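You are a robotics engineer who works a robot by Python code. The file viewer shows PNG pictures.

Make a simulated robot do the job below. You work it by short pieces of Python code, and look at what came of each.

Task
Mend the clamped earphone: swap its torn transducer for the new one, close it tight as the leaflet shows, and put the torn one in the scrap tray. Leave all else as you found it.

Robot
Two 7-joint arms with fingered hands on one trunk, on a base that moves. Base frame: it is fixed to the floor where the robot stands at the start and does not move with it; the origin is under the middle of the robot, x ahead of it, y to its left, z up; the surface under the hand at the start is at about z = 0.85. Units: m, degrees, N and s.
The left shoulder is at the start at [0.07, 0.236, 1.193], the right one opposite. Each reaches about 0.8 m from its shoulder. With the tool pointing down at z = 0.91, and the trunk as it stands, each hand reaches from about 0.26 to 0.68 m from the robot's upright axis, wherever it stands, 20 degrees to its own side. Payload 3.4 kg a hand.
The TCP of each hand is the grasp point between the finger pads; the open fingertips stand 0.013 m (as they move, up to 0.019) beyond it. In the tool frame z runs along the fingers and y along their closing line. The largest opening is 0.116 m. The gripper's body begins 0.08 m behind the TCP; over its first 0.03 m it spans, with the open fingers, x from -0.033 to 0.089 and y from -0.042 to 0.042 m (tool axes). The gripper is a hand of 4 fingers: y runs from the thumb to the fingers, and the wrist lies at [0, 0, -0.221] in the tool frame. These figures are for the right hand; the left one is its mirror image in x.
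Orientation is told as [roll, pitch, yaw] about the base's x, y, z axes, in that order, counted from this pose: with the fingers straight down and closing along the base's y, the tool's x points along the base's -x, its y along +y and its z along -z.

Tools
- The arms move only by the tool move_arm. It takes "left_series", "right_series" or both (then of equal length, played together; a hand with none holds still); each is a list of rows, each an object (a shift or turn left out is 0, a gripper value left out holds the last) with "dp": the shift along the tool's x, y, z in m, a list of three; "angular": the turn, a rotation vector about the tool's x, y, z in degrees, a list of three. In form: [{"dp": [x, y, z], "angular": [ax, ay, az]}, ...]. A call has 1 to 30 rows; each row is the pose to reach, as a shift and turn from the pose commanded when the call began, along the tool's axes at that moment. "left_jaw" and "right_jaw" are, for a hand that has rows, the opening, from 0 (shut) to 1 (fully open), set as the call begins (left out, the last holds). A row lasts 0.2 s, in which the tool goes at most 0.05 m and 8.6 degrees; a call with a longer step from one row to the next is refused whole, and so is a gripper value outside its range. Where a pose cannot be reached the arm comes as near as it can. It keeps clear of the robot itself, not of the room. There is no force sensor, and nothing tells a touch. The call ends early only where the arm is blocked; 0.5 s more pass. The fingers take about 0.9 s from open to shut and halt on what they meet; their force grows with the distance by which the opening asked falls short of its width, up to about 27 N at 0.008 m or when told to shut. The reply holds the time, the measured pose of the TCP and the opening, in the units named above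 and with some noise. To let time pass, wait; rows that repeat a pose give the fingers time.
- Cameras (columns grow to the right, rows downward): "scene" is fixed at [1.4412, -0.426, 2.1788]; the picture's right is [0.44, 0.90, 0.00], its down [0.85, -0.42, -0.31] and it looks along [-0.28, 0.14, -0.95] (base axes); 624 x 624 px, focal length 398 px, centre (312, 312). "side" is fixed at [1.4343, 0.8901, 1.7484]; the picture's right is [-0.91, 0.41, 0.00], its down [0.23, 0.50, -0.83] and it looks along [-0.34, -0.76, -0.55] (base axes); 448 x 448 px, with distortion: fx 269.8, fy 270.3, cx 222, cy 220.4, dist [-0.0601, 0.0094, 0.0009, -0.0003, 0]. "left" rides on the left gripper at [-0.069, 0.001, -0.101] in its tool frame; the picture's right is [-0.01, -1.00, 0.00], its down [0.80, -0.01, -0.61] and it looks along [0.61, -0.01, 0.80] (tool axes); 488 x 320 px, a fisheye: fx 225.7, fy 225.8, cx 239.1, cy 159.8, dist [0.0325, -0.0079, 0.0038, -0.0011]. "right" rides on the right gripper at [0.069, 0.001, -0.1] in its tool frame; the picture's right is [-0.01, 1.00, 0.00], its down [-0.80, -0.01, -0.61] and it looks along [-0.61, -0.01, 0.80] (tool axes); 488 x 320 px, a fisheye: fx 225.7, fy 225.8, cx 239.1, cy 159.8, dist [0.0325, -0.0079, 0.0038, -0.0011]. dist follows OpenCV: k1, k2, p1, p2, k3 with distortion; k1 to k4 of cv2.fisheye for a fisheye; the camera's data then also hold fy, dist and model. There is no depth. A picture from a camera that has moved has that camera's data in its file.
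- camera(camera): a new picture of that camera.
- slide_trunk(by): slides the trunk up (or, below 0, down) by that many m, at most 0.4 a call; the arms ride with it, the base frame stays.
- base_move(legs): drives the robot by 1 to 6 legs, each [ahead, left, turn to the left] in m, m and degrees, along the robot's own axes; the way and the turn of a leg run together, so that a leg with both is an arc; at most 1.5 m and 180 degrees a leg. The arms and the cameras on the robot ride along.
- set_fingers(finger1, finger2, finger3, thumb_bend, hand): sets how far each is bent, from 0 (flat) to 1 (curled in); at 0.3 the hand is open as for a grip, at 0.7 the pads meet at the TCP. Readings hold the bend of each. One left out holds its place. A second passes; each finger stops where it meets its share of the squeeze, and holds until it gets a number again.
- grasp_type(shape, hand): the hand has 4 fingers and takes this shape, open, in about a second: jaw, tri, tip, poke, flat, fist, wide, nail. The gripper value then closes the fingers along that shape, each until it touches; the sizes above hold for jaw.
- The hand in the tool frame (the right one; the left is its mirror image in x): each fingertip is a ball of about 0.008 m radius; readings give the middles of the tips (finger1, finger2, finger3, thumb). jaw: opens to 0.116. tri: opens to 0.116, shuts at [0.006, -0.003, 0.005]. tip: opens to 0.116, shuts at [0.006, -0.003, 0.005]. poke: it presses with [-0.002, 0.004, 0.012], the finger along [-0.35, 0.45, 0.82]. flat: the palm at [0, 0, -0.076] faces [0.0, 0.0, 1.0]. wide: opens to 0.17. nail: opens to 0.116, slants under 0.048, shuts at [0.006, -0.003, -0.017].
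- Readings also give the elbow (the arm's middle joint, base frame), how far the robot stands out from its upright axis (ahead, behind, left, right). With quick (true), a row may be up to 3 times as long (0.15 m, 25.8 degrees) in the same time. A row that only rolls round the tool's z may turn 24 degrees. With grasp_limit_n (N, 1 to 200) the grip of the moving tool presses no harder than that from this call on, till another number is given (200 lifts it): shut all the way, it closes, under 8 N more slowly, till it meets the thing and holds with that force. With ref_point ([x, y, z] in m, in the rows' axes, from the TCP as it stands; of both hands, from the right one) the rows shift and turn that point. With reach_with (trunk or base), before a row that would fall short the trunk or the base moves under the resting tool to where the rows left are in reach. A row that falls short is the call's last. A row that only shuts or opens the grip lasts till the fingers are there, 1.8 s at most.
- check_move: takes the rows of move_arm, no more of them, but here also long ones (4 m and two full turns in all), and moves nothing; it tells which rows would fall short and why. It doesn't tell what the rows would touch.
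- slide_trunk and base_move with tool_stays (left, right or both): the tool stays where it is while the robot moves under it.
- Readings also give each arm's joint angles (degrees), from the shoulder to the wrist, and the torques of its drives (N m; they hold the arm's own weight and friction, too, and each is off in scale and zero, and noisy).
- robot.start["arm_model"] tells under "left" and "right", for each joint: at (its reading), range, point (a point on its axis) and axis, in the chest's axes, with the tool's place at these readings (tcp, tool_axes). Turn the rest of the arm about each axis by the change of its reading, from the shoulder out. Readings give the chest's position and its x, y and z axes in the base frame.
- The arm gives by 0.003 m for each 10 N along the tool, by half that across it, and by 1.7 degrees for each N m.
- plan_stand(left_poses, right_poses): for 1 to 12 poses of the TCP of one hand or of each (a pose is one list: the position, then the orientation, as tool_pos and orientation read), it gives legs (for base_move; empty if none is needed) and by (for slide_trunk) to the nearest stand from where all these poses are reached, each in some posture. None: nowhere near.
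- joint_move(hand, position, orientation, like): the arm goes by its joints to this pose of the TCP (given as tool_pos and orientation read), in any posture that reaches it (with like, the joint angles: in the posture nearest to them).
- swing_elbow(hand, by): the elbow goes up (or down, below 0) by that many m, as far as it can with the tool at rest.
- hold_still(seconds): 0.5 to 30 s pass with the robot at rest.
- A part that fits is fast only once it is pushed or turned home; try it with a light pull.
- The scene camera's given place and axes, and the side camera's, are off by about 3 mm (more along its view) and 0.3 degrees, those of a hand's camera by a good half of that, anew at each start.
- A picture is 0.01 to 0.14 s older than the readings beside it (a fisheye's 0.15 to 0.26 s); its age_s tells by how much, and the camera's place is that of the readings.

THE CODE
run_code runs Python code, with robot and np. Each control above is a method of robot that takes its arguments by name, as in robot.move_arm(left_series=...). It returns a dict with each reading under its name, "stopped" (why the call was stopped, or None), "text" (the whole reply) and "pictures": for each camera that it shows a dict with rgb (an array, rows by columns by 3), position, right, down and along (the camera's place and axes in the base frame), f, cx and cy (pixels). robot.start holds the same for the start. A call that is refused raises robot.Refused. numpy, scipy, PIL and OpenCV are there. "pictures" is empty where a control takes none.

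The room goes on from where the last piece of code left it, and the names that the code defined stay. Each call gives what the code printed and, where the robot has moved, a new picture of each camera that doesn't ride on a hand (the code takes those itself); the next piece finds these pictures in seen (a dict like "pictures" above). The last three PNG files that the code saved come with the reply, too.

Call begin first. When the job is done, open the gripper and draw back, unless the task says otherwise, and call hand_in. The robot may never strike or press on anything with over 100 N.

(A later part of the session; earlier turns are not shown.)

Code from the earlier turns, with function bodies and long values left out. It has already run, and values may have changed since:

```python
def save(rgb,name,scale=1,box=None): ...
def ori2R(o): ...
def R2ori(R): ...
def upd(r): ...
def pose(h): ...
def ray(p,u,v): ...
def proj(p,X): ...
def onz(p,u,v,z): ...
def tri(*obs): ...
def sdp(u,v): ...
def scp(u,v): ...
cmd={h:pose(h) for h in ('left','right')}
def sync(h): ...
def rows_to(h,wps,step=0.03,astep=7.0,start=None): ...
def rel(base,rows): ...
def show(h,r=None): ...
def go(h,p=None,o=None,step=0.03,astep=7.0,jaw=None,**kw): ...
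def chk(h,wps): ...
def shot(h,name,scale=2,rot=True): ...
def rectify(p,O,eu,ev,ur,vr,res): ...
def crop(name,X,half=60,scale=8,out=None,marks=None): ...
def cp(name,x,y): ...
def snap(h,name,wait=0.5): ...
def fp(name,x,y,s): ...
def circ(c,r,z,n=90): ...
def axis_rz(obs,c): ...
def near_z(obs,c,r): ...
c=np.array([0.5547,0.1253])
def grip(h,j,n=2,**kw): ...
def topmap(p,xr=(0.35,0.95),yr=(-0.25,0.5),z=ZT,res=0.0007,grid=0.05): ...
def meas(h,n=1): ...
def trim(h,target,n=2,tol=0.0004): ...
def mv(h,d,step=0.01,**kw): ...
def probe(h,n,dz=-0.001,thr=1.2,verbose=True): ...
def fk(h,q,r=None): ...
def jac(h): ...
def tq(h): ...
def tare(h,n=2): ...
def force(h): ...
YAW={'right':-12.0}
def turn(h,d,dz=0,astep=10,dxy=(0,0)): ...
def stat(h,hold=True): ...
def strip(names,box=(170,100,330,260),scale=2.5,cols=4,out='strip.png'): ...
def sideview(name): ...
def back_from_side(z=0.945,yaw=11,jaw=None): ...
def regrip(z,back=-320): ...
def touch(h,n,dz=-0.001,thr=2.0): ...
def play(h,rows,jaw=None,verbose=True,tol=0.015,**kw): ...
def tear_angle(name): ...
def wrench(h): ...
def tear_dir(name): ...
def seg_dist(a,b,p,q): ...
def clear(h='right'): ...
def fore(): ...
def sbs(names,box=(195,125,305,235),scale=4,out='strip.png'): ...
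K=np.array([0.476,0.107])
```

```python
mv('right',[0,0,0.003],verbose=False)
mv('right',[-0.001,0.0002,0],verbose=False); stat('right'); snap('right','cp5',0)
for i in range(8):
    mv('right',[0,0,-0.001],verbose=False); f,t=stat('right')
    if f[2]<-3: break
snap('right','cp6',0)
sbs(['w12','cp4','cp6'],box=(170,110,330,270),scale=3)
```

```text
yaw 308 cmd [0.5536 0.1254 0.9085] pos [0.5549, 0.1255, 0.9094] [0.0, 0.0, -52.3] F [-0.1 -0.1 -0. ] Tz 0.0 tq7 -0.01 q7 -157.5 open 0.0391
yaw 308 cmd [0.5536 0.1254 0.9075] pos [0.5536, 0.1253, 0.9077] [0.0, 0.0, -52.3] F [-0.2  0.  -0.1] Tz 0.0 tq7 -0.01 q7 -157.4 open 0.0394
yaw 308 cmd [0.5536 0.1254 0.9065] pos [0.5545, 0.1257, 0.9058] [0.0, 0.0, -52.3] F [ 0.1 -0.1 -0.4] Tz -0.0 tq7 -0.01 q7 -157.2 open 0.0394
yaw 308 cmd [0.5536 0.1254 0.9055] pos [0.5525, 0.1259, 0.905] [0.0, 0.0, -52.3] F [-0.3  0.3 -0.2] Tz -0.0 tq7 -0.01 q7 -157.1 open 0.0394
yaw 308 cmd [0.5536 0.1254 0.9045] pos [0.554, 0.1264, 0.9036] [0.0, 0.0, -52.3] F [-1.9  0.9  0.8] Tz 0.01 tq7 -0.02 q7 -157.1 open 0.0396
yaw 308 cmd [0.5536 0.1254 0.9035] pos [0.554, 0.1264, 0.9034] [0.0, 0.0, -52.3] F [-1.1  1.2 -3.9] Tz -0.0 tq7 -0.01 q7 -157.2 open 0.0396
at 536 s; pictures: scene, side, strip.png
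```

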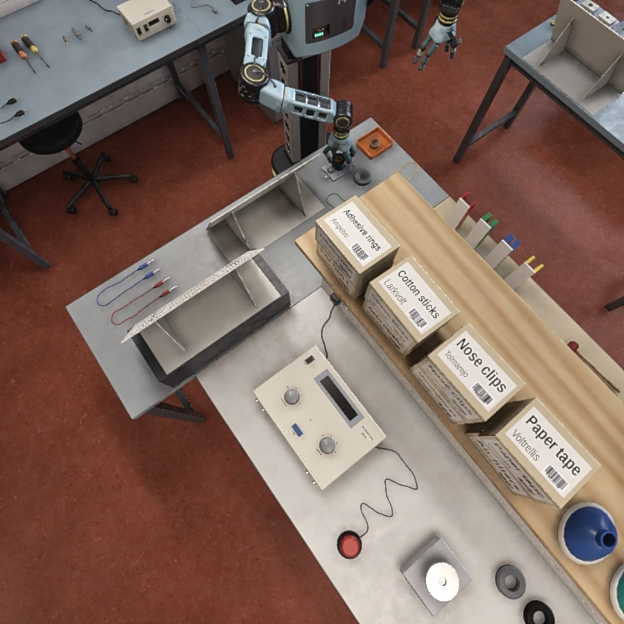

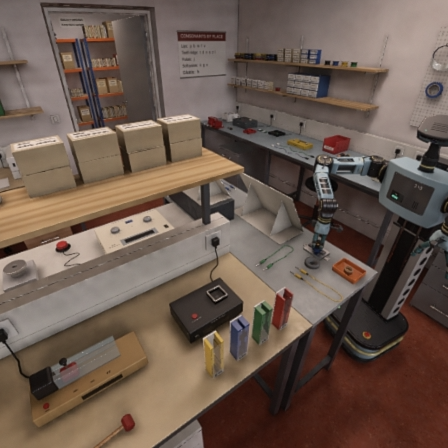

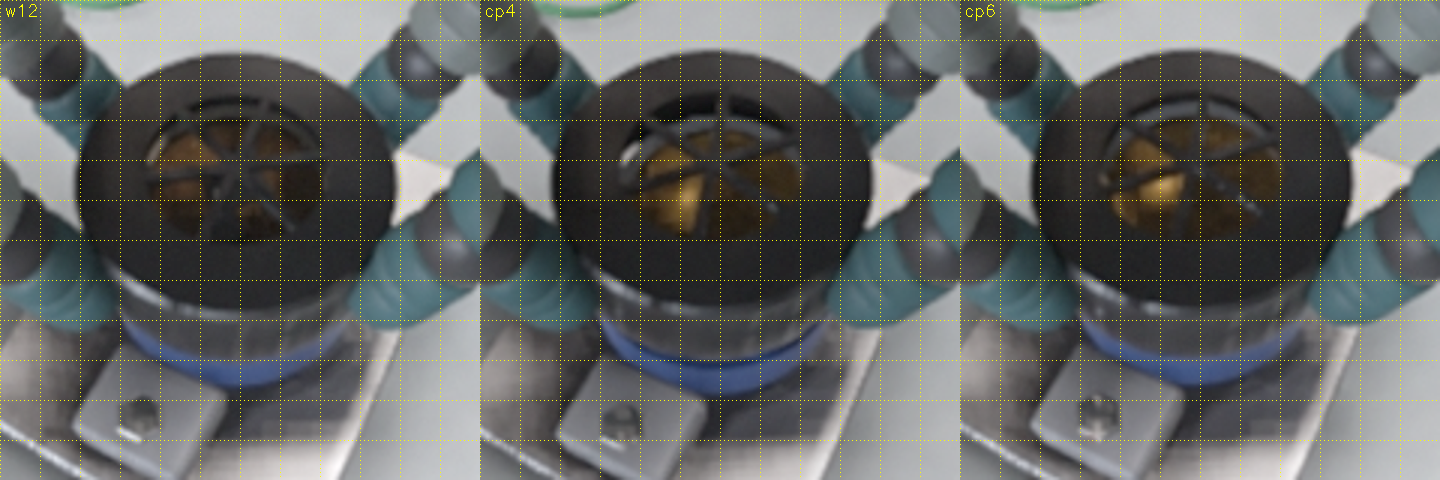

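```python
TIN=0
def screw_in(steps,fz=-3.5,tmax=0.15,tag='z'):
    global TIN
    f=force('right')[0]; names=[]
    for i,d in enumerate(steps):
        dz=np.clip((fz-f[2])*0.0002,-0.0008,0.0008)
        turn('right',-d,dz=dz,dxy=-f[:2]*0.00007); TIN+=d; print(TIN,end=' '); f,t=stat('right')
        snap('right',tag+'%d'%i,0); names.append(tag+'%d'%i)
        if abs(t)>tmax or np.linalg.norm(f)>20: break
    return names
names=screw_in([10,10]+[25]*12)
strip(names,cols=5,scale=1.7)
zc=cmd['right'][0][2]
for i in range(4):
    mv('right',[0,0,0.001],verbose=False); f,t=stat('right')
    if f[2]>4: break
```

```text
10 yaw 298 cmd [0.5537 0.1253 0.9036] pos [0.5539, 0.1266, 0.9034] [0.0, 0.0, -61.9] F [-1.2  0.6 -4.3] Tz -0.01 tq7 0.0 q7 -147.6 open 0.0396
20 yaw 288 cmd [0.5538 0.1253 0.9037] pos [0.5538, 0.1268, 0.9033] [0.0, 0.0, -72.0] F [-2.9 -1.3 -3.9] Tz -0.03 tq7 0.02 q7 -137.4 open 0.0396
45 yaw 263 cmd [0.554  0.1254 0.9038] pos [0.5544, 0.1258, 0.905] [-0.1, 0.0, -97.0] F [-1.  -2.5 -1.3] Tz -0.05 tq7 0.04 q7 -112.6 open 0.0396
70 yaw 238 cmd [0.554  0.1255 0.9034] pos [0.5548, 0.1261, 0.9049] [-0.1, 0.0, -122.0] F [-0.1 -2.5 -1.1] Tz -0.03 tq7 0.02 q7 -87.8 open 0.0394
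95 yaw 213 cmd [0.554  0.1257 0.9029] pos [0.5544, 0.1269, 0.9038] [0.0, 0.0, -147.2] F [-2.7 -1.9 -1.6] Tz -0.05 tq7 0.04 q7 -62.3 open 0.0394
120 yaw 188 cmd [0.5542 0.1258 0.9025] pos [0.5548, 0.1268, 0.9036] [-0.2, 0.2, -171.9] F [-4.  -3.6 -3.9] Tz -0.03 tq7 0.02 q7 -37.7 open 0.0392
145 yaw 163 cmd [0.5545 0.1261 0.9026] pos [0.5552, 0.126, 0.9035] [-0.3, 0.2, 163.1] F [-4.  -2.9 -1.2] Tz -0.03 tq7 0.02 q7 -12.7 open 0.0396
170 yaw 138 cmd [0.5548 0.1263 0.9021] pos [0.5556, 0.1257, 0.9033] [-0.3, 0.3, 138.2] F [-2.3 -1.2 -3.4] Tz -0.03 tq7 0.02 q7 12.2 open 0.0396
195 yaw 113 cmd [0.555  0.1264 0.9021] pos [0.5566, 0.1255, 0.9035] [0.0, -0.1, 112.9] F [-4.6  1.4 -4.4] Tz -0.04 tq7 0.03 q7 37.2 open 0.0396
220 yaw 88 cmd [0.5553 0.1263 0.9023] pos [0.5566, 0.1251, 0.9035] [-0.1, 0.2, 88.1] F [-3.5  0.8 -1.6] Tz -0.03 tq7 0.03 q7 62.1 open 0.0396
245 yaw 63 cmd [0.5555 0.1262 0.9019] pos [0.5553, 0.1254, 0.9034] [-0.2, 0.0, 62.9] F [-1.7  2.8 -4.2] Tz -0.03 tq7 0.02 q7 87.2 open 0.0393
270 yaw 38 cmd [0.5556 0.126  0.9021] pos [0.555, 0.1251, 0.9034] [0.0, 0.1, 38.0] F [-0.8  2.3 -2.5] Tz -0.02 tq7 0.02 q7 111.9 open 0.0392
295 yaw 13 cmd [0.5557 0.1259 0.9019] pos [0.5546, 0.1253, 0.9023] [0.0, 0.0, 12.6] F [ 0.3  2.4 -4.6] Tz -0.02 tq7 0.01 q7 137.0 open 0.0394
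320 yaw -12 cmd [0.5557 0.1257 0.9021] pos [0.5542, 0.1254, 0.9022] [-0.1, 0.1, -11.8] F [ 3.1  1.2 -4.4] Tz -0.03 tq7 0.02 q7 161.6 open 0.0394
yaw -12 cmd [0.5557 0.1257 0.9031] pos [0.5542, 0.1254, 0.9023] [-0.1, 0.1, -11.8] F [ 2.9  1.  -2.4] Tz -0.03 tq7 0.02 q7 161.7 open 0.0397
yaw -12 cmd [0.5557 0.1257 0.9041] pos [0.5542, 0.1254, 0.9023] [-0.1, 0.1, -11.8] F [ 2.6  0.8 -0.1] Tz -0.03 tq7 0.02 q7 161.7 open 0.0391
yaw -12 cmd [0.5557 0.1257 0.9051] pos [0.5543, 0.1255, 0.9024] [-0.1, 0.2, -11.8] F [3.5 2.2 1.8] Tz -0.03 tq7 0.02 q7 161.8 open 0.0394
yaw -12 cmd [0.5557 0.1257 0.9061] pos [0.5543, 0.1255, 0.9025] [-0.2, 0.2, -11.8] F [3.7 2.  4.3] Tz -0.07 tq7 0.06 q7 161.8 open 0.0394
at 566 s; pictures: scene, side, strip.png
```

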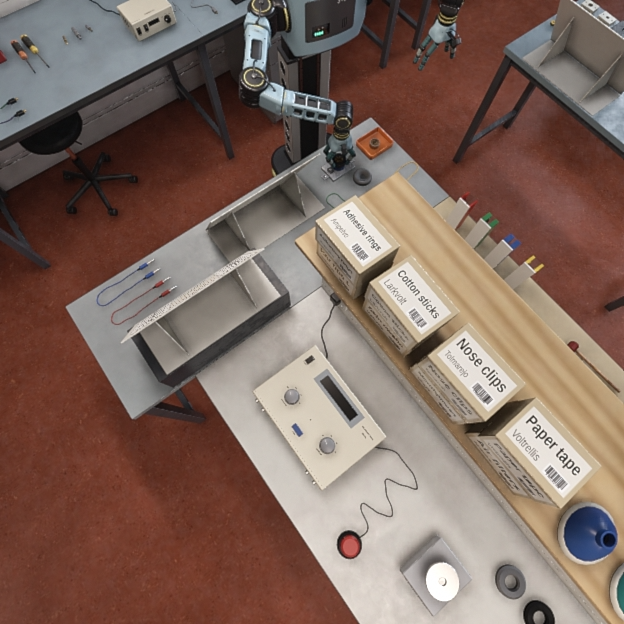

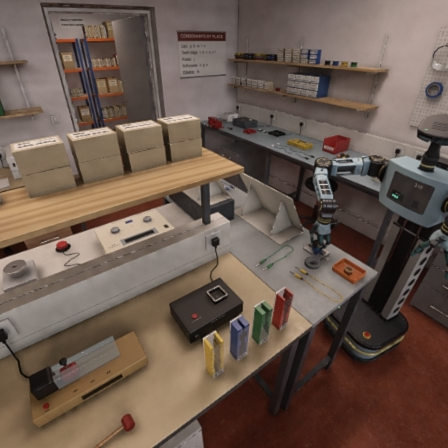

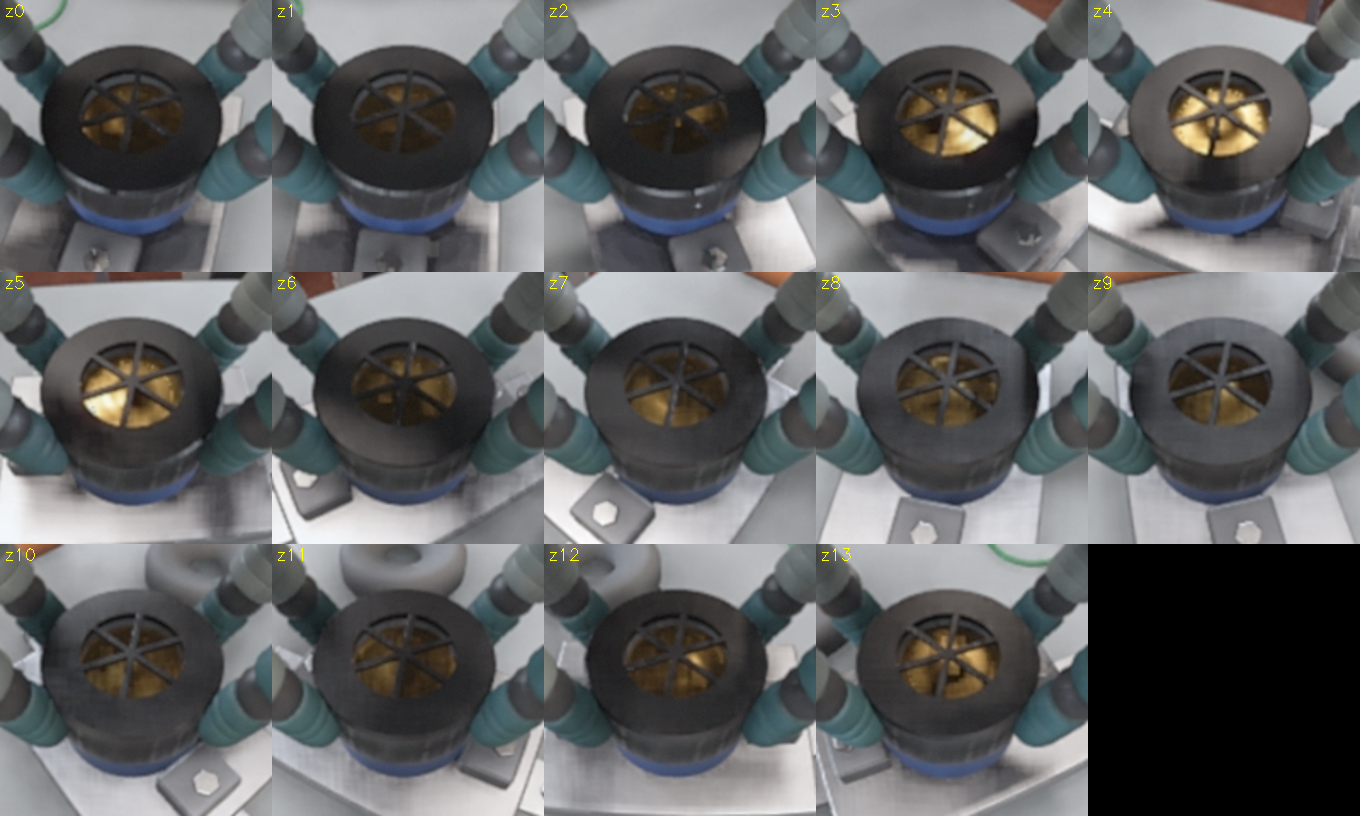

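```python
def regrip_cw(z):
    f=force('right')[0]
    mv('right',[-f[0]*0.00015,-f[1]*0.00015,-f[2]*0.0004],verbose=False)
    grip('right',0.62,n=2)
    turn('right',(308-YAW['right'])/2,astep=20); turn('right',308-YAW['right'],astep=20)
    go('right',[0.5540,0.1253,z],verbose=False); tare('right')
    grip('right',0.0,n=3); stat('right')
regrip_cw(0.9035)
names=screw_in([20]+[25]*12)
if YAW['right']<0 and abs(force('right')[1])<0.15:
    regrip_cw(0.9028)
    names=screw_in([20]+[25]*12,tmax=0.1)
strip(names,cols=5,scale=1.7)
```

```text
jaw 0.62 open 0.0726 bend [0.45, 0.45, 0.45, 0.45] tips [[0.019, 0.0446, 0.0055], [-0.019, 0.0447, 0.0048], [-0.0194, -0.0436, 0.0051], [0.0188, -0.0446, 0.0046]] pos [0.5556, 0.1256, 0.9033] [-0.1, 0.1, -11.8] None
jaw 0.0 open 0.0399 bend [0.56, 0.56, 0.57, 0.57] tips [[0.019, 0.0289, 0.0043], [-0.019, 0.0293, 0.0042], [-0.0188, -0.027, 0.0044], [0.0199, -0.0247, 0.0043]] pos [0.5536, 0.1253, 0.9033] [0.1, -0.1, -52.0] None
yaw 308 cmd [0.554  0.1253 0.9035] pos [0.5535, 0.1253, 0.9034] [0.1, -0.1, -52.0] F [-4.1 -1.1  4. ] Tz -0.06 tq7 0.05 q7 -157.2 open 0.0399
340 yaw 288 cmd [0.5543 0.1254 0.9027] pos [0.5549, 0.1256, 0.9028] [0.2, -0.2, -71.9] F [-1.2 -0.4  1.5] Tz -0.01 tq7 0.0 q7 -137.4 open 0.0399
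365 yaw 263 cmd [0.5544 0.1254 0.9019] pos [0.5534, 0.1259, 0.903] [0.1, -0.3, -96.9] F [-0.  -3.1 -0.9] Tz -0.04 tq7 0.03 q7 -112.5 open 0.04
390 yaw 238 cmd [0.5544 0.1256 0.9014] pos [0.5536, 0.1262, 0.9029] [0.2, -0.1, -121.9] F [-2.  -2.3 -0.4] Tz -0.04 tq7 0.03 q7 -87.5 open 0.04
415 yaw 213 cmd [0.5545 0.1258 0.9008] pos [0.5551, 0.127, 0.9016] [0.2, 0.1, -146.9] F [-2.2 -1.4 -3.3] Tz -0.03 tq7 0.02 q7 -62.6 open 0.0399
440 yaw 188 cmd [0.5547 0.1259 0.9007] pos [0.5556, 0.127, 0.9016] [0.2, 0.0, -171.9] F [-2.6 -1.7 -1.1] Tz -0.04 tq7 0.04 q7 -37.7 open 0.0398
465 yaw 163 cmd [0.5548 0.126  0.9002] pos [0.5555, 0.127, 0.9033] [0.1, 0.1, 163.1] F [-3.8 -3.3 -2.9] Tz -0.04 tq7 0.03 q7 -12.9 open 0.0398
490 yaw 138 cmd [0.5551 0.1262 0.9001] pos [0.5558, 0.1267, 0.9032] [0.0, 0.2, 138.0] F [-4.6 -0.6 -3. ] Tz -0.03 tq7 0.03 q7 12.0 open 0.0398
515 yaw 113 cmd [0.5554 0.1263 0.9   ] pos [0.5562, 0.1261, 0.9013] [-0.2, 0.3, 113.0] F [-3.8 -0.  -5. ] Tz -0.02 tq7 0.02 q7 37.2 open 0.0398
540 yaw 88 cmd [0.5557 0.1263 0.9003] pos [0.5562, 0.1258, 0.9013] [-0.2, 0.2, 88.2] F [-2.9  1.8 -3.3] Tz -0.01 tq7 0.01 q7 62.0 open 0.0398
565 yaw 63 cmd [0.5559 0.1261 0.9003] pos [0.5553, 0.1243, 0.9019] [0.0, 0.2, 63.0] F [-3.9  0.9 -1. ] Tz -0.01 tq7 0.01 q7 87.0 open 0.0398
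590 yaw 38 cmd [0.5562 0.1261 0.8998] pos [0.5551, 0.1241, 0.9017] [-0.2, 0.1, 38.0] F [-1.2  0.6 -4. ] Tz -0.01 tq7 0.01 q7 111.7 open 0.0398
615 yaw 13 cmd [0.5563 0.126  0.8999] pos [0.5554, 0.1246, 0.901] [-0.1, -0.1, 13.0] F [-0.1  2.6 -3.7] Tz -0.04 tq7 0.04 q7 136.8 open 0.0398
640 yaw -12 cmd [0.5563 0.1259 0.8999] pos [0.5552, 0.1248, 0.9008] [-0.2, 0.0, -12.0] F [ 2.4  1.8 -4.4] Tz -0.02 tq7 0.02 q7 161.5 open 0.0398
jaw 0.62 open 0.0718 bend [0.45, 0.45, 0.45, 0.46] tips [[0.0189, 0.0453, 0.0052], [-0.019, 0.045, 0.0047], [-0.0193, -0.0439, 0.0044], [0.0194, -0.0437, 0.0043]] pos [0.5552, 0.1241, 0.9011] [-0.3, 0.0, -11.8] None
jaw 0.0 open 0.04 bend [0.56, 0.56, 0.57, 0.57] tips [[0.0188, 0.028, 0.004], [-0.0188, 0.029, 0.004], [-0.019, -0.0276, 0.0045], [0.0187, -0.0253, 0.0027]] pos [0.5532, 0.1261, 0.9024] [0.2, -0.2, -51.8] None
yaw 308 cmd [0.554  0.1253 0.9028] pos [0.5532, 0.1262, 0.9024] [0.2, -0.2, -51.8] F [-0.2 -0.3  1.9] Tz 0.03 tq7 -0.04 q7 -157.4 open 0.04
660 yaw 288 cmd [0.554  0.1253 0.902 ] pos [0.5529, 0.1265, 0.901] [0.2, -0.1, -71.9] F [ 2.  -1.3 -0.9] Tz -0.02 tq7 0.0 q7 -137.5 open 0.04
685 yaw 263 cmd [0.5539 0.1254 0.9015] pos [0.5532, 0.127, 0.9009] [0.3, -0.2, -97.0] F [ 1.1 -2.9 -0.2] Tz -0.05 tq7 0.03 q7 -112.4 open 0.04
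710 yaw 238 cmd [0.5538 0.1256 0.9008] pos [0.5543, 0.1284, 0.9017] [0.3, 0.0, -121.8] F [-2.4 -5.  -0.5] Tz -0.01 tq7 0.0 q7 -87.4 open 0.04
735 yaw 213 cmd [0.554  0.126  0.9002] pos [0.5542, 0.1272, 0.9007] [0.2, 0.2, -147.0] F [-1.5 -1.5 -2.6] Tz -0.02 tq7 0.01 q7 -62.5 open 0.04
760 yaw 188 cmd [0.5541 0.1261 0.9   ] pos [0.555, 0.1267, 0.9002] [0.1, 0.4, -172.2] F [-5.3 -2.9 -2.7] Tz -0.02 tq7 0.01 q7 -37.2 open 0.0401
785 yaw 163 cmd [0.5544 0.1263 0.8999] pos [0.5551, 0.1261, 0.9013] [0.1, 0.2, 163.3] F [-5.8 -3.  -2.3] Tz -0.05 tq7 0.04 q7 -13.1 open 0.04
810 yaw 138 cmd [0.5548 0.1265 0.8996] pos [0.5554, 0.1257, 0.9012] [0.1, 0.3, 138.0] F [-3.7 -1.  -2.7] Tz -0.04 tq7 0.03 q7 12.4 open 0.04
835 yaw 113 cmd [0.5551 0.1266 0.8995] pos [0.5555, 0.1266, 0.9005] [0.0, 0.2, 112.7] F [-4.2 -0.9 -3.3] Tz -0.02 tq7 0.01 q7 37.3 open 0.04
860 yaw 88 cmd [0.5554 0.1266 0.8994] pos [0.5554, 0.1262, 0.9004] [0.0, 0.1, 88.1] F [-2.   1.5 -3. ] Tz -0.01 tq7 0.0 q7 61.7 open 0.04
885 yaw 63 cmd [0.5555 0.1265 0.8993] pos [0.5557, 0.1246, 0.8999] [0.0, 0.1, 63.1] F [ 1.6  2.4 -3.6] Tz -0.03 tq7 0.02 q7 86.4 open 0.04
910 yaw 38 cmd [0.5554 0.1263 0.8994] pos [0.5552, 0.1245, 0.8999] [0.2, 0.2, 37.9] F [ 0.1  2.5 -1.4] Tz -0.02 tq7 0.02 q7 111.6 open 0.04
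935 yaw 13 cmd [0.5554 0.1262 0.8989] pos [0.556, 0.1247, 0.9007] [0.0, 0.0, 13.2] F [ 0.7  3.  -3.9] Tz -0.06 tq7 0.06 q7 136.3 open 0.04
960 yaw -12 cmd [0.5554 0.126  0.899 ] pos [0.5556, 0.125, 0.9006] [0.0, 0.0, -12.0] F [ 2.9  1.9 -3.6] Tz -0.03 tq7 0.02 q7 161.4 open 0.04
at 635 s; pictures: scene, side, strip.png
```

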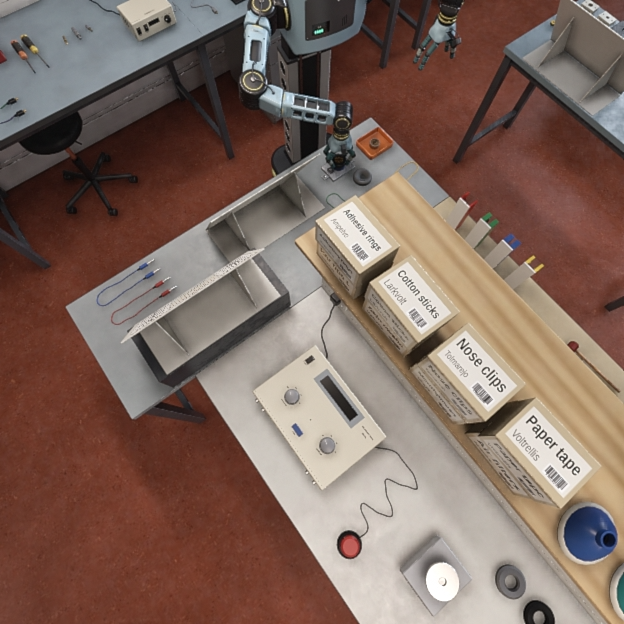

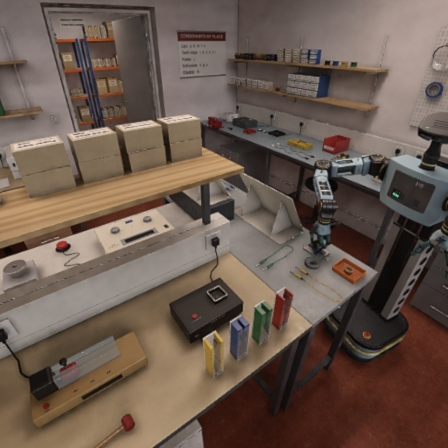

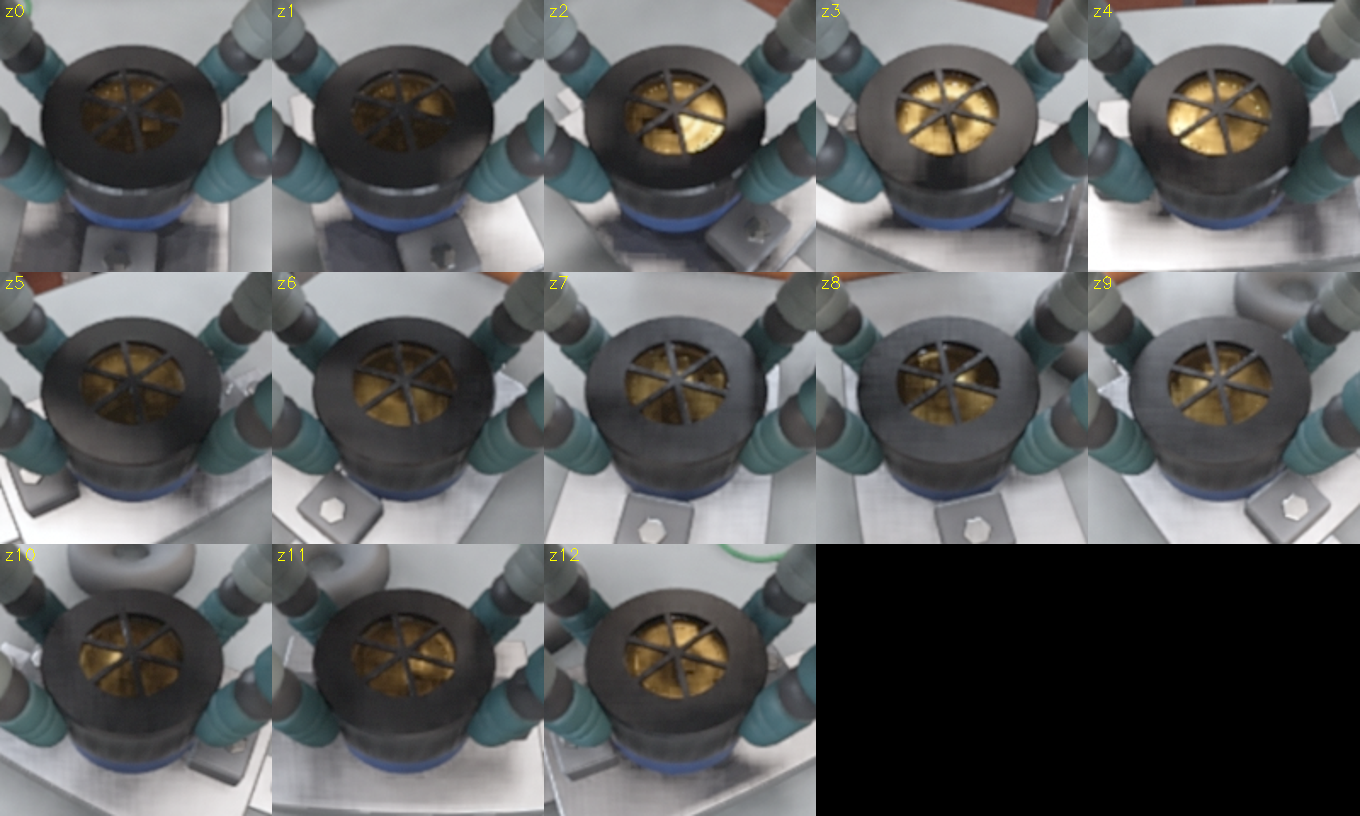

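```python
regrip_cw(0.9018)
names=screw_in([20,20,20,10,10]+[6]*30,tmax=0.085)
```

```text
jaw 0.62 open 0.0714 bend [0.45, 0.45, 0.45, 0.46] tips [[0.0191, 0.0439, 0.0037], [-0.0191, 0.0436, 0.0039], [-0.0189, -0.044, 0.0038], [0.0195, -0.0447, 0.0036]] pos [0.5543, 0.1262, 0.8998] [-0.1, 0.1, -12.0] None
jaw 0.0 open 0.04 bend [0.56, 0.56, 0.58, 0.56] tips [[0.0192, 0.0287, 0.0041], [-0.0186, 0.0281, 0.005], [-0.0188, -0.0262, 0.004], [0.0188, -0.0265, 0.004]] pos [0.5537, 0.1246, 0.9008] [0.2, 0.0, -52.0] None
yaw 308 cmd [0.554  0.1253 0.9018] pos [0.5537, 0.1245, 0.9008] [0.2, 0.0, -52.0] F [-0.9  0.2  1.7] Tz -0.06 tq7 0.04 q7 -157.4 open 0.04
980 yaw 288 cmd [0.5541 0.1253 0.901 ] pos [0.5535, 0.1248, 0.9007] [0.3, 0.0, -71.9] F [-0.5 -0.1  1.1] Tz -0.02 tq7 0.0 q7 -137.4 open 0.04
1000 yaw 268 cmd [0.5541 0.1253 0.9002] pos [0.5544, 0.1256, 0.8999] [0.3, 0.0, -91.9] F [-1.1  0.6 -1.6] Tz -0.03 tq7 0.01 q7 -117.4 open 0.0403
1020 yaw 248 cmd [0.5542 0.1253 0.8998] pos [0.5545, 0.1259, 0.8998] [0.2, -0.1, -111.9] F [-3.1 -1.8 -1.8] Tz -0.05 tq7 0.03 q7 -97.4 open 0.0403
1030 yaw 238 cmd [0.5544 0.1254 0.8995] pos [0.5547, 0.126, 0.8998] [0.2, -0.2, -122.0] F [-1.  -2.9 -2. ] Tz -0.03 tq7 0.02 q7 -87.5 open 0.0403
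1040 yaw 228 cmd [0.5545 0.1256 0.8992] pos [0.5549, 0.126, 0.8998] [0.1, -0.1, -132.1] F [-0.2 -2.8 -1.2] Tz -0.04 tq7 0.02 q7 -77.6 open 0.0403
1046 yaw 222 cmd [0.5545 0.1258 0.8987] pos [0.5549, 0.1261, 0.8996] [0.2, -0.2, -138.0] F [-2.5 -1.6 -3.8] Tz -0.03 tq7 0.02 q7 -71.5 open 0.0403
1052 yaw 216 cmd [0.5547 0.1259 0.8988] pos [0.5549, 0.1268, 0.9007] [0.2, -0.2, -144.0] F [-0.6 -2.  -4.1] Tz -0.05 tq7 0.04 q7 -65.7 open 0.0403
1058 yaw 210 cmd [0.5547 0.126  0.8989] pos [0.555, 0.1269, 0.9007] [0.2, -0.1, -149.9] F [-0.3 -2.2 -3.7] Tz -0.05 tq7 0.04 q7 -59.9 open 0.0403
1064 yaw 204 cmd [0.5547 0.1262 0.8989] pos [0.555, 0.1268, 0.9007] [0.1, 0.2, -156.2] F [-2.6 -1.1 -3.6] Tz -0.07 tq7 0.06 q7 -53.5 open 0.0403
1070 yaw 198 cmd [0.5549 0.1263 0.899 ] pos [0.5552, 0.1267, 0.9006] [-0.1, 0.1, -162.1] F [-0.8 -1.6 -3.7] Tz -0.11 tq7 0.1 q7 -47.9 open 0.0403
at 660 s; pictures: scene, side
```

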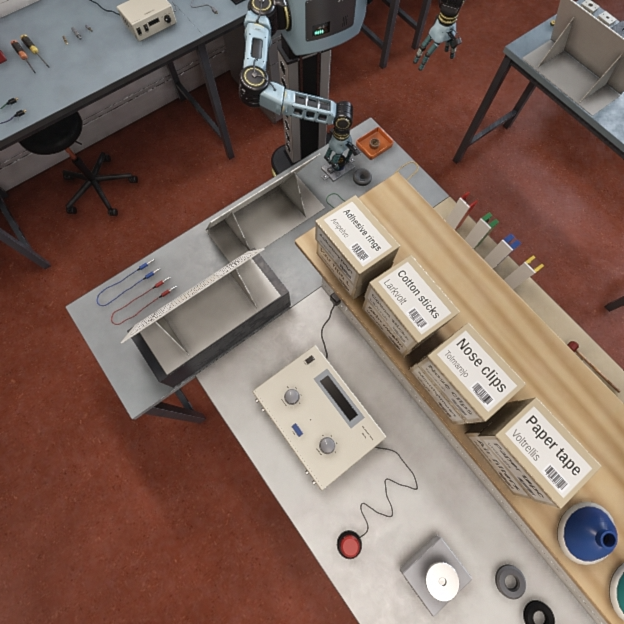

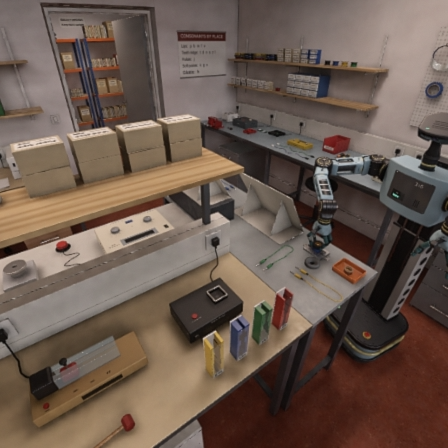

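```python
names=screw_in([1.5]*20,fz=-2,tmax=0.24)
```

```text
1071.5 yaw 196 cmd [0.555  0.1264 0.8993] pos [0.5552, 0.1268, 0.9007] [0.0, 0.0, -163.4] F [ 1.7 -0.5 -1.9] Tz -0.08 tq7 0.07 q7 -46.6 open 0.0403
1073.0 yaw 195 cmd [0.5548 0.1264 0.8993] pos [0.5552, 0.1268, 0.9007] [-0.1, 0.0, -164.8] F [-1.   0.6 -1.9] Tz -0.1 tq7 0.09 q7 -45.2 open 0.0403
1074.5 yaw 194 cmd [0.5549 0.1264 0.8993] pos [0.5552, 0.1268, 0.9007] [-0.1, -0.2, -166.1] F [-1.6  0.8 -1.9] Tz -0.14 tq7 0.13 q7 -43.9 open 0.0403
1076.0 yaw 192 cmd [0.555  0.1263 0.8992] pos [0.5552, 0.1268, 0.9006] [-0.2, -0.1, -167.6] F [-1.8  1.  -1.9] Tz -0.1 tq7 0.09 q7 -42.3 open 0.0402
1077.5 yaw 190 cmd [0.5551 0.1262 0.8992] pos [0.5552, 0.1267, 0.9006] [-0.1, -0.1, -169.0] F [-1.5  0.9 -2. ] Tz -0.14 tq7 0.13 q7 -41.0 open 0.0402
1079.0 yaw 189 cmd [0.5552 0.1262 0.8992] pos [0.5552, 0.1267, 0.9006] [-0.2, -0.1, -170.6] F [-1.7  0.7 -1.8] Tz -0.12 tq7 0.11 q7 -39.5 open 0.0402
1080.5 yaw 188 cmd [0.5554 0.1261 0.8992] pos [0.5553, 0.1266, 0.9006] [0.0, 0.1, -172.3] F [ 1.5 -0.4 -1.6] Tz -0.14 tq7 0.13 q7 -37.7 open 0.0402
1082.0 yaw 186 cmd [0.5553 0.1262 0.8991] pos [0.5553, 0.1264, 0.9006] [-0.1, 0.1, -173.6] F [ 0.6 -2.7 -1.2] Tz -0.15 tq7 0.14 q7 -36.5 open 0.0402
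1083.5 yaw 184 cmd [0.5552 0.1263 0.8989] pos [0.5553, 0.1265, 0.9005] [-0.2, 0.0, -175.0] F [-0.5 -0.1 -3.8] Tz -0.17 tq7 0.16 q7 -35.0 open 0.0402
1085.0 yaw 183 cmd [0.5553 0.1264 0.8993] pos [0.5554, 0.1265, 0.9005] [-0.3, 0.1, -176.9] F [ 1.6 -0.7 -3.9] Tz -0.2 tq7 0.19 q7 -33.4 open 0.0402
1086.5 yaw 182 cmd [0.5551 0.1264 0.8997] pos [0.5553, 0.1265, 0.9006] [-0.3, 0.1, -178.0] F [-1.2  0.6 -1.8] Tz -0.18 tq7 0.17 q7 -32.0 open 0.0402
1088.0 yaw 180 cmd [0.5552 0.1264 0.8996] pos [0.5553, 0.1265, 0.9006] [-0.3, 0.1, -179.5] F [-1.8  0.9 -1.9] Tz -0.18 tq7 0.17 q7 -30.5 open 0.0402
1089.5 yaw 178 cmd [0.5554 0.1263 0.8996] pos [0.5553, 0.1265, 0.9006] [-0.4, 0.0, 178.8] F [-1.7  0.9 -1.8] Tz -0.21 tq7 0.2 q7 -28.8 open 0.0402
1091.0 yaw 177 cmd [0.5555 0.1262 0.8996] pos [0.5553, 0.1265, 0.9006] [-0.3, 0.0, 177.6] F [-1.9  1.1 -1.9] Tz -0.23 tq7 0.22 q7 -27.7 open 0.0402
1092.5 yaw 176 cmd [0.5556 0.1262 0.8996] pos [0.5553, 0.1265, 0.9006] [-0.3, 0.0, 176.1] F [-1.9  0.9 -1.8] Tz -0.24 tq7 0.23 q7 -26.1 open 0.0402
1094.0 yaw 174 cmd [0.5557 0.1261 0.8995] pos [0.5554, 0.1265, 0.9006] [-0.3, -0.1, 174.5] F [ 1.4 -0.3 -1.4] Tz -0.25 tq7 0.24 q7 -24.7 open 0.0402
at 683 s; pictures: scene, side
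```

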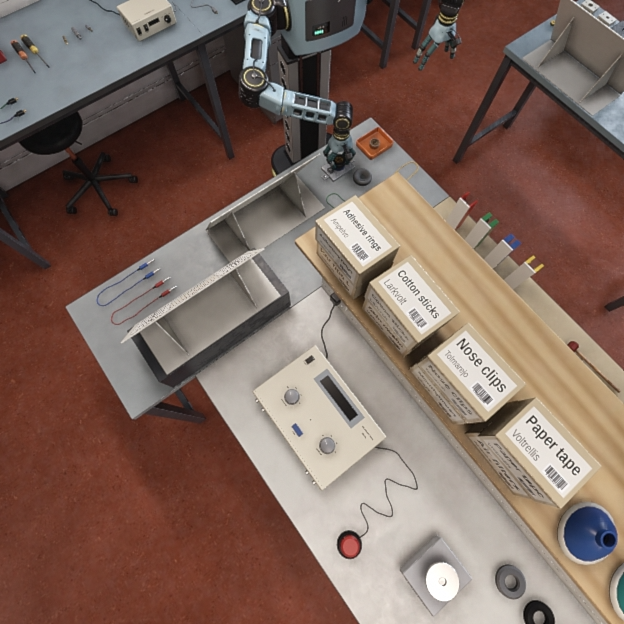

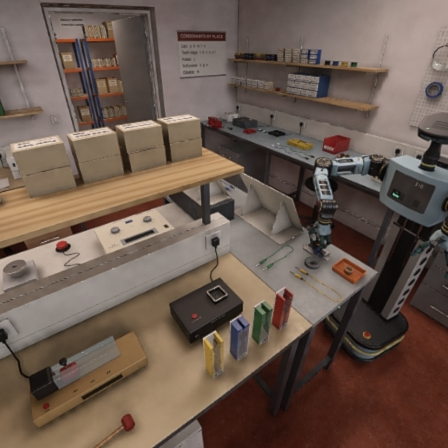

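```python
strip(['z0','z5','z10','z15'],cols=4,scale=2,out='s2.png')
grip('right',0.65,n=3)
mv('right',[0,0,0.045],step=0.012)
turn('right',11-YAW['right'],astep=18)
r=upd(robot.swing_elbow(hand='right',by=-0.04)); show('right')
sideview('c9')
mk=[(circ(c,0.028,0.906),(255,0,0)),(circ(c,0.0285,0.887),(0,255,0)),(np.array([[0.5632,0.0853,0.878],[0.5485,0.1648,0.8778]]),(255,0,0))]
a=crop('c1',[c[0],c[1],0.89],60,6,marks=mk,out='tmp.png'); b=crop('c9',[c[0],c[1],0.89],60,6,marks=mk,out='tmp.png')
save(np.hstack([a,b]),'cmp.png')
```

```text
jaw 0.65 open 0.076 bend [0.44, 0.44, 0.44, 0.44] tips [[0.0197, 0.0464, 0.0032], [-0.0194, 0.0458, 0.0052], [-0.0188, -0.0456, 0.0049], [0.0186, -0.0461, 0.0051]] pos [0.5558, 0.1255, 0.8995] [-0.2, 0.0, 174.1] None
right t 685.7 pos [0.5546, 0.1263, 0.9449] ori [-0.3, 0.0, 174.1] open 0.076 q [89.8, 37.4, -97.6, 97.8, -91.2, 82.0, -23.8] stop None
right t 689.2 pos [0.5544, 0.1262, 0.9451] ori [0.1, -0.2, 11.2] open 0.076 q [78.0, 37.3, -83.1, 97.9, -99.7, 90.6, 138.5] stop None
right t 690.5 pos [0.4992, 0.1108, 0.9498] ori [0.0, -15.1, 11.1] open 0.1152 q [74.9, 53.5, -83.7, 127.0, -114.2, 83.4, 152.4] stop None
right t 691.7 pos [0.5029, 0.1127, 0.905] ori [-0.3, -34.9, 11.0] open 0.1152 q [63.5, 58.6, -91.7, 135.2, -151.1, 71.7, 165.2] stop None
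at 692 s; pictures: scene, side, s2.png, tmp.png, cmp.png
```

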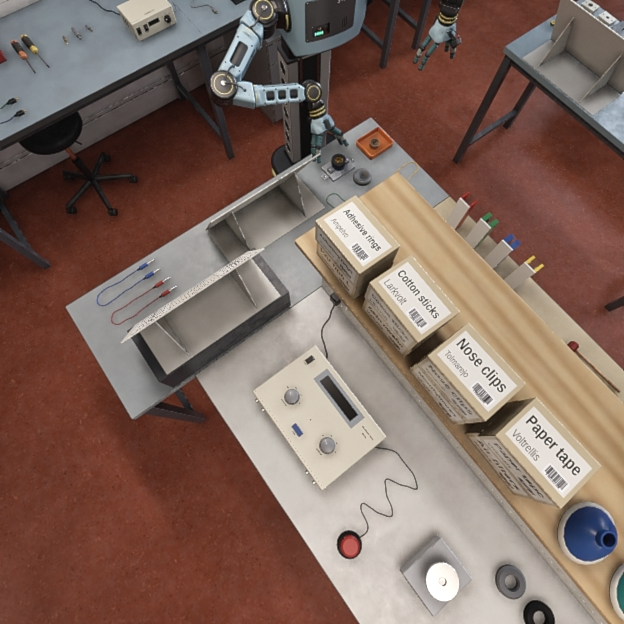

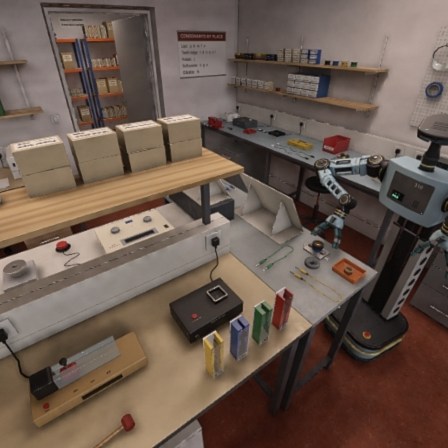

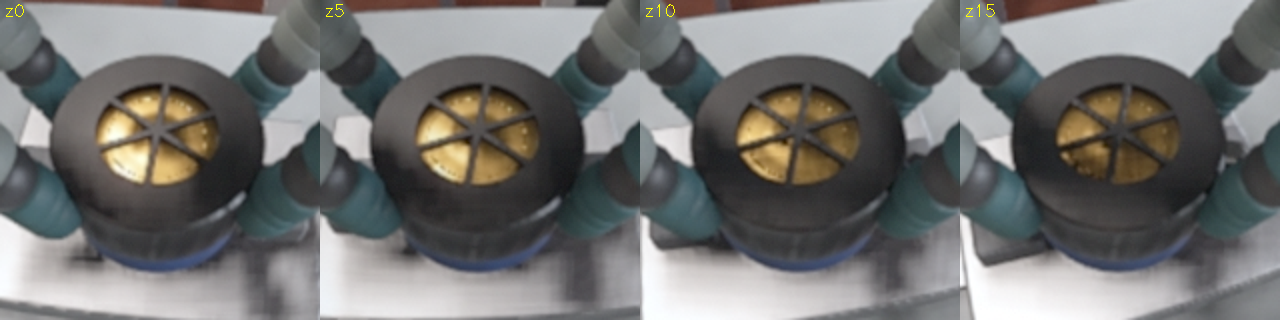

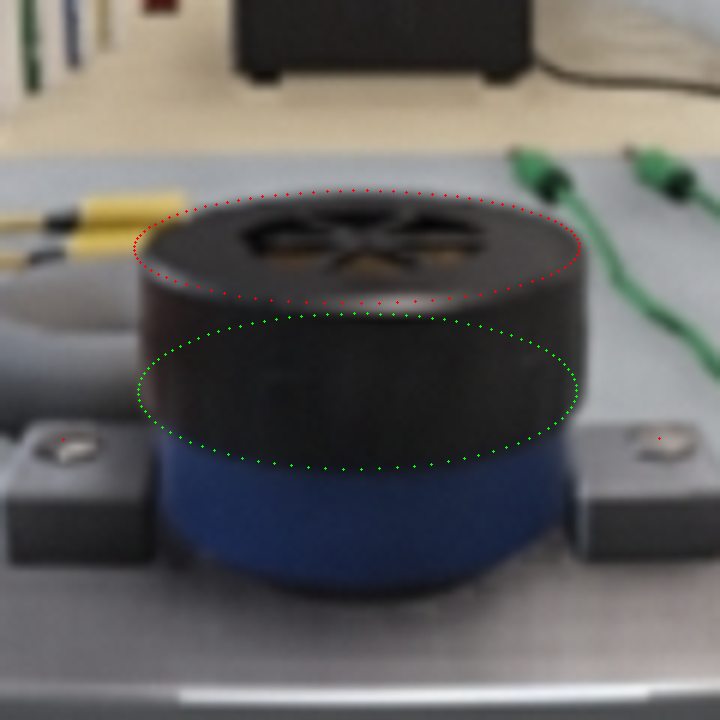

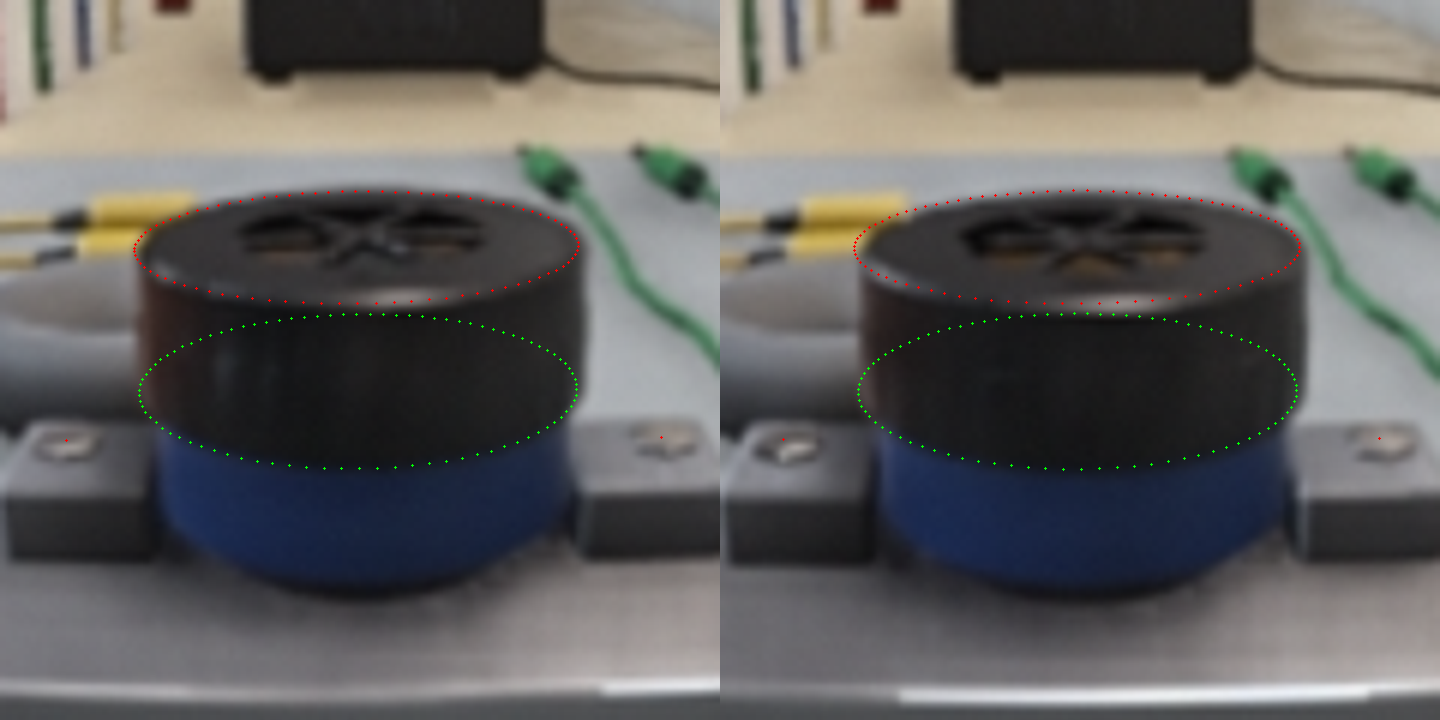

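```python
go('right',[0.50,0.112,0.955],[0,-15,11])
go('right',[0.555,0.125,0.96],[0,0,11],jaw=0.8); YAW['right']=11
go('right',[0.638,0.191,0.95],step=0.02)
go('right',[0.638,0.191,0.90],step=0.012); snap('right','q0'); show('right')
Q=np.array([0.638,0.191])
crop('q0',[Q[0],Q[1],0.862],65,6,marks=[(circ(Q,0.037,0.863),(255,0,0)),(np.array([[Q[0],Q[1],0.858]]),(0,255,0))]);
```

```text
right t 693.4 pos [0.4988, 0.1116, 0.9562] ori [0.0, -15.2, 10.9] open 0.1152 q [75.0, 53.3, -83.3, 127.1, -113.9, 83.9, 152.6] stop None
right t 694.6 pos [0.5545, 0.125, 0.9599] ori [0.0, -0.2, 11.0] open 0.0762 q [78.6, 37.4, -81.3, 98.1, -98.9, 92.8, 138.6] stop None
right t 696.7 pos [0.6357, 0.1896, 0.9496] ori [-0.1, -0.2, 11.0] open 0.0932 q [80.7, 14.5, -82.4, 64.3, -100.5, 90.6, 128.0] stop None
right t 698.1 pos [0.6373, 0.1905, 0.9] ori [-0.1, -0.1, 11.1] open 0.0932 q [76.5, 13.1, -84.6, 60.9, -102.8, 85.5, 126.5] stop None
right t 698.6 pos [0.6373, 0.1905, 0.8998] ori [-0.1, -0.1, 11.1] open 0.0932 q [76.4, 13.1, -84.6, 61.0, -102.8, 85.5, 126.5] stop None
at 699 s; pictures: scene, side, q0_c.png
```

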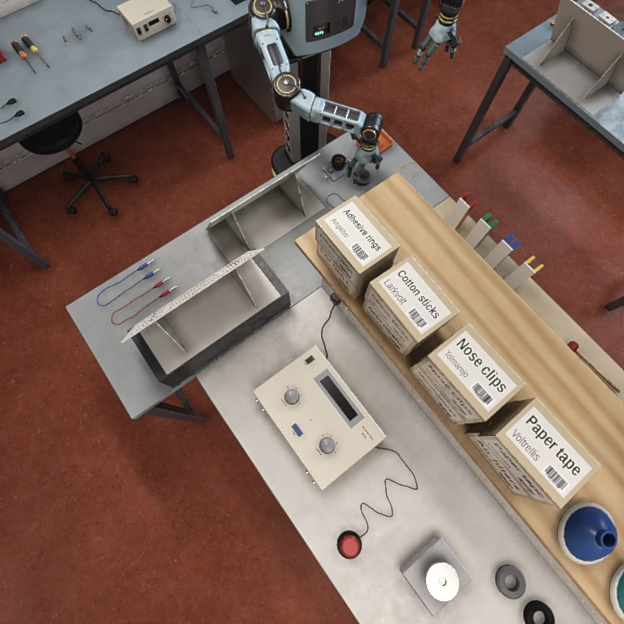

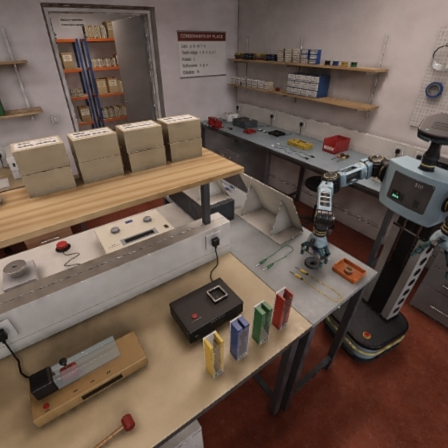

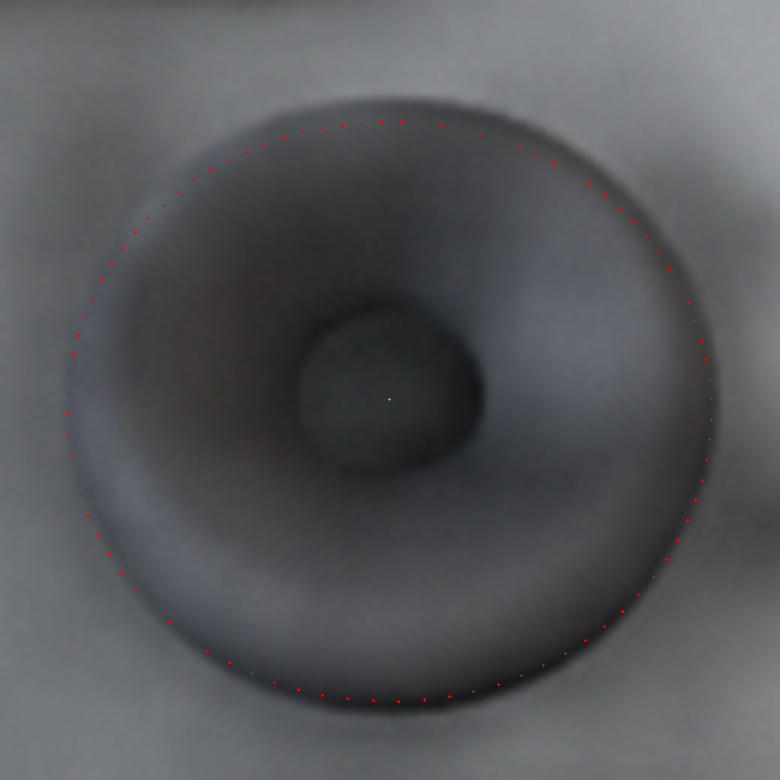

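```python
go('right',[0.6392,0.1915,0.870],step=0.008); tare('right')
go('right',[0.6392,0.1915,0.8648],step=0.003); stat('right')
grip('right',0.0,n=3,grasp_limit_n=7); stat('right')
grip('right',0.0,n=2,grasp_limit_n=22); stat('right'); snap('right','q1',0)
go('right',[0.639,0.191,0.955],step=0.012)
go('right',[0.555,0.1252,0.9545],step=0.015); snap('right','q2'); show('right')
sbs(['g3','q2'],box=(160,105,340,285),scale=4)
```

```text
right t 700.0 pos [0.6394, 0.1909, 0.8703] ori [-0.1, -0.1, 11.1] open 0.0932 q [74.0, 11.3, -85.7, 57.0, -103.9, 82.3, 124.9] stop None
right t 701.7 pos [0.6384, 0.1916, 0.8646] ori [-0.1, -0.1, 11.0] open 0.0932 q [73.5, 11.1, -85.9, 56.6, -104.2, 81.8, 124.8] stop None
yaw 11 cmd [0.6392 0.1915 0.8648] pos [0.6383, 0.1917, 0.8645] [-0.1, -0.1, 11.1] F [-0. -0. -0.] Tz 0.01 tq7 -0.02 q7 124.8 open 0.0932
jaw 0.0 open 0.0576 bend [0.49, 0.49, 0.51, 0.5] tips [[0.0196, 0.0387, 0.0048], [-0.0185, 0.038, 0.0048], [-0.0195, -0.0363, 0.0052], [0.0191, -0.0358, 0.0045]] pos [0.6384, 0.1917, 0.8645] [-0.1, -0.1, 11.0] None
yaw 11 cmd [0.6392 0.1915 0.8648] pos [0.6384, 0.1917, 0.8645] [-0.1, -0.1, 11.0] F [-0.3  0.2  0.2] Tz -0.01 tq7 0.0 q7 124.8 open 0.0575
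jaw 0.0 open 0.0553 bend [0.5, 0.5, 0.52, 0.5] tips [[0.0192, 0.0378, 0.0048], [-0.0191, 0.0375, 0.0052], [-0.0192, -0.0348, 0.0037], [0.0192, -0.0356, 0.0037]] pos [0.6384, 0.1917, 0.8644] [-0.1, -0.1, 11.0] None
yaw 11 cmd [0.6392 0.1915 0.8648] pos [0.6384, 0.1917, 0.8644] [-0.1, -0.1, 11.1] F [-0.1  0.2  0.2] Tz 0.01 tq7 -0.02 q7 124.8 open 0.0554
right t 708.2 pos [0.6374, 0.1918, 0.9544] ori [-0.1, -0.2, 11.0] open 0.0554 q [81.2, 14.3, -82.2, 64.1, -100.3, 91.2, 127.9] stop None
right t 710.5 pos [0.5553, 0.1257, 0.9557] ori [-0.1, -0.2, 11.0] open 0.0554 q [77.8, 37.5, -81.3, 98.3, -99.6, 92.5, 138.7] stop None
right t 711.0 pos [0.5552, 0.1257, 0.9557] ori [-0.1, -0.1, 11.0] open 0.0554 q [77.8, 37.4, -81.3, 98.2, -99.6, 92.5, 138.7] stop None
at 711 s; pictures: scene, side, strip.png
```

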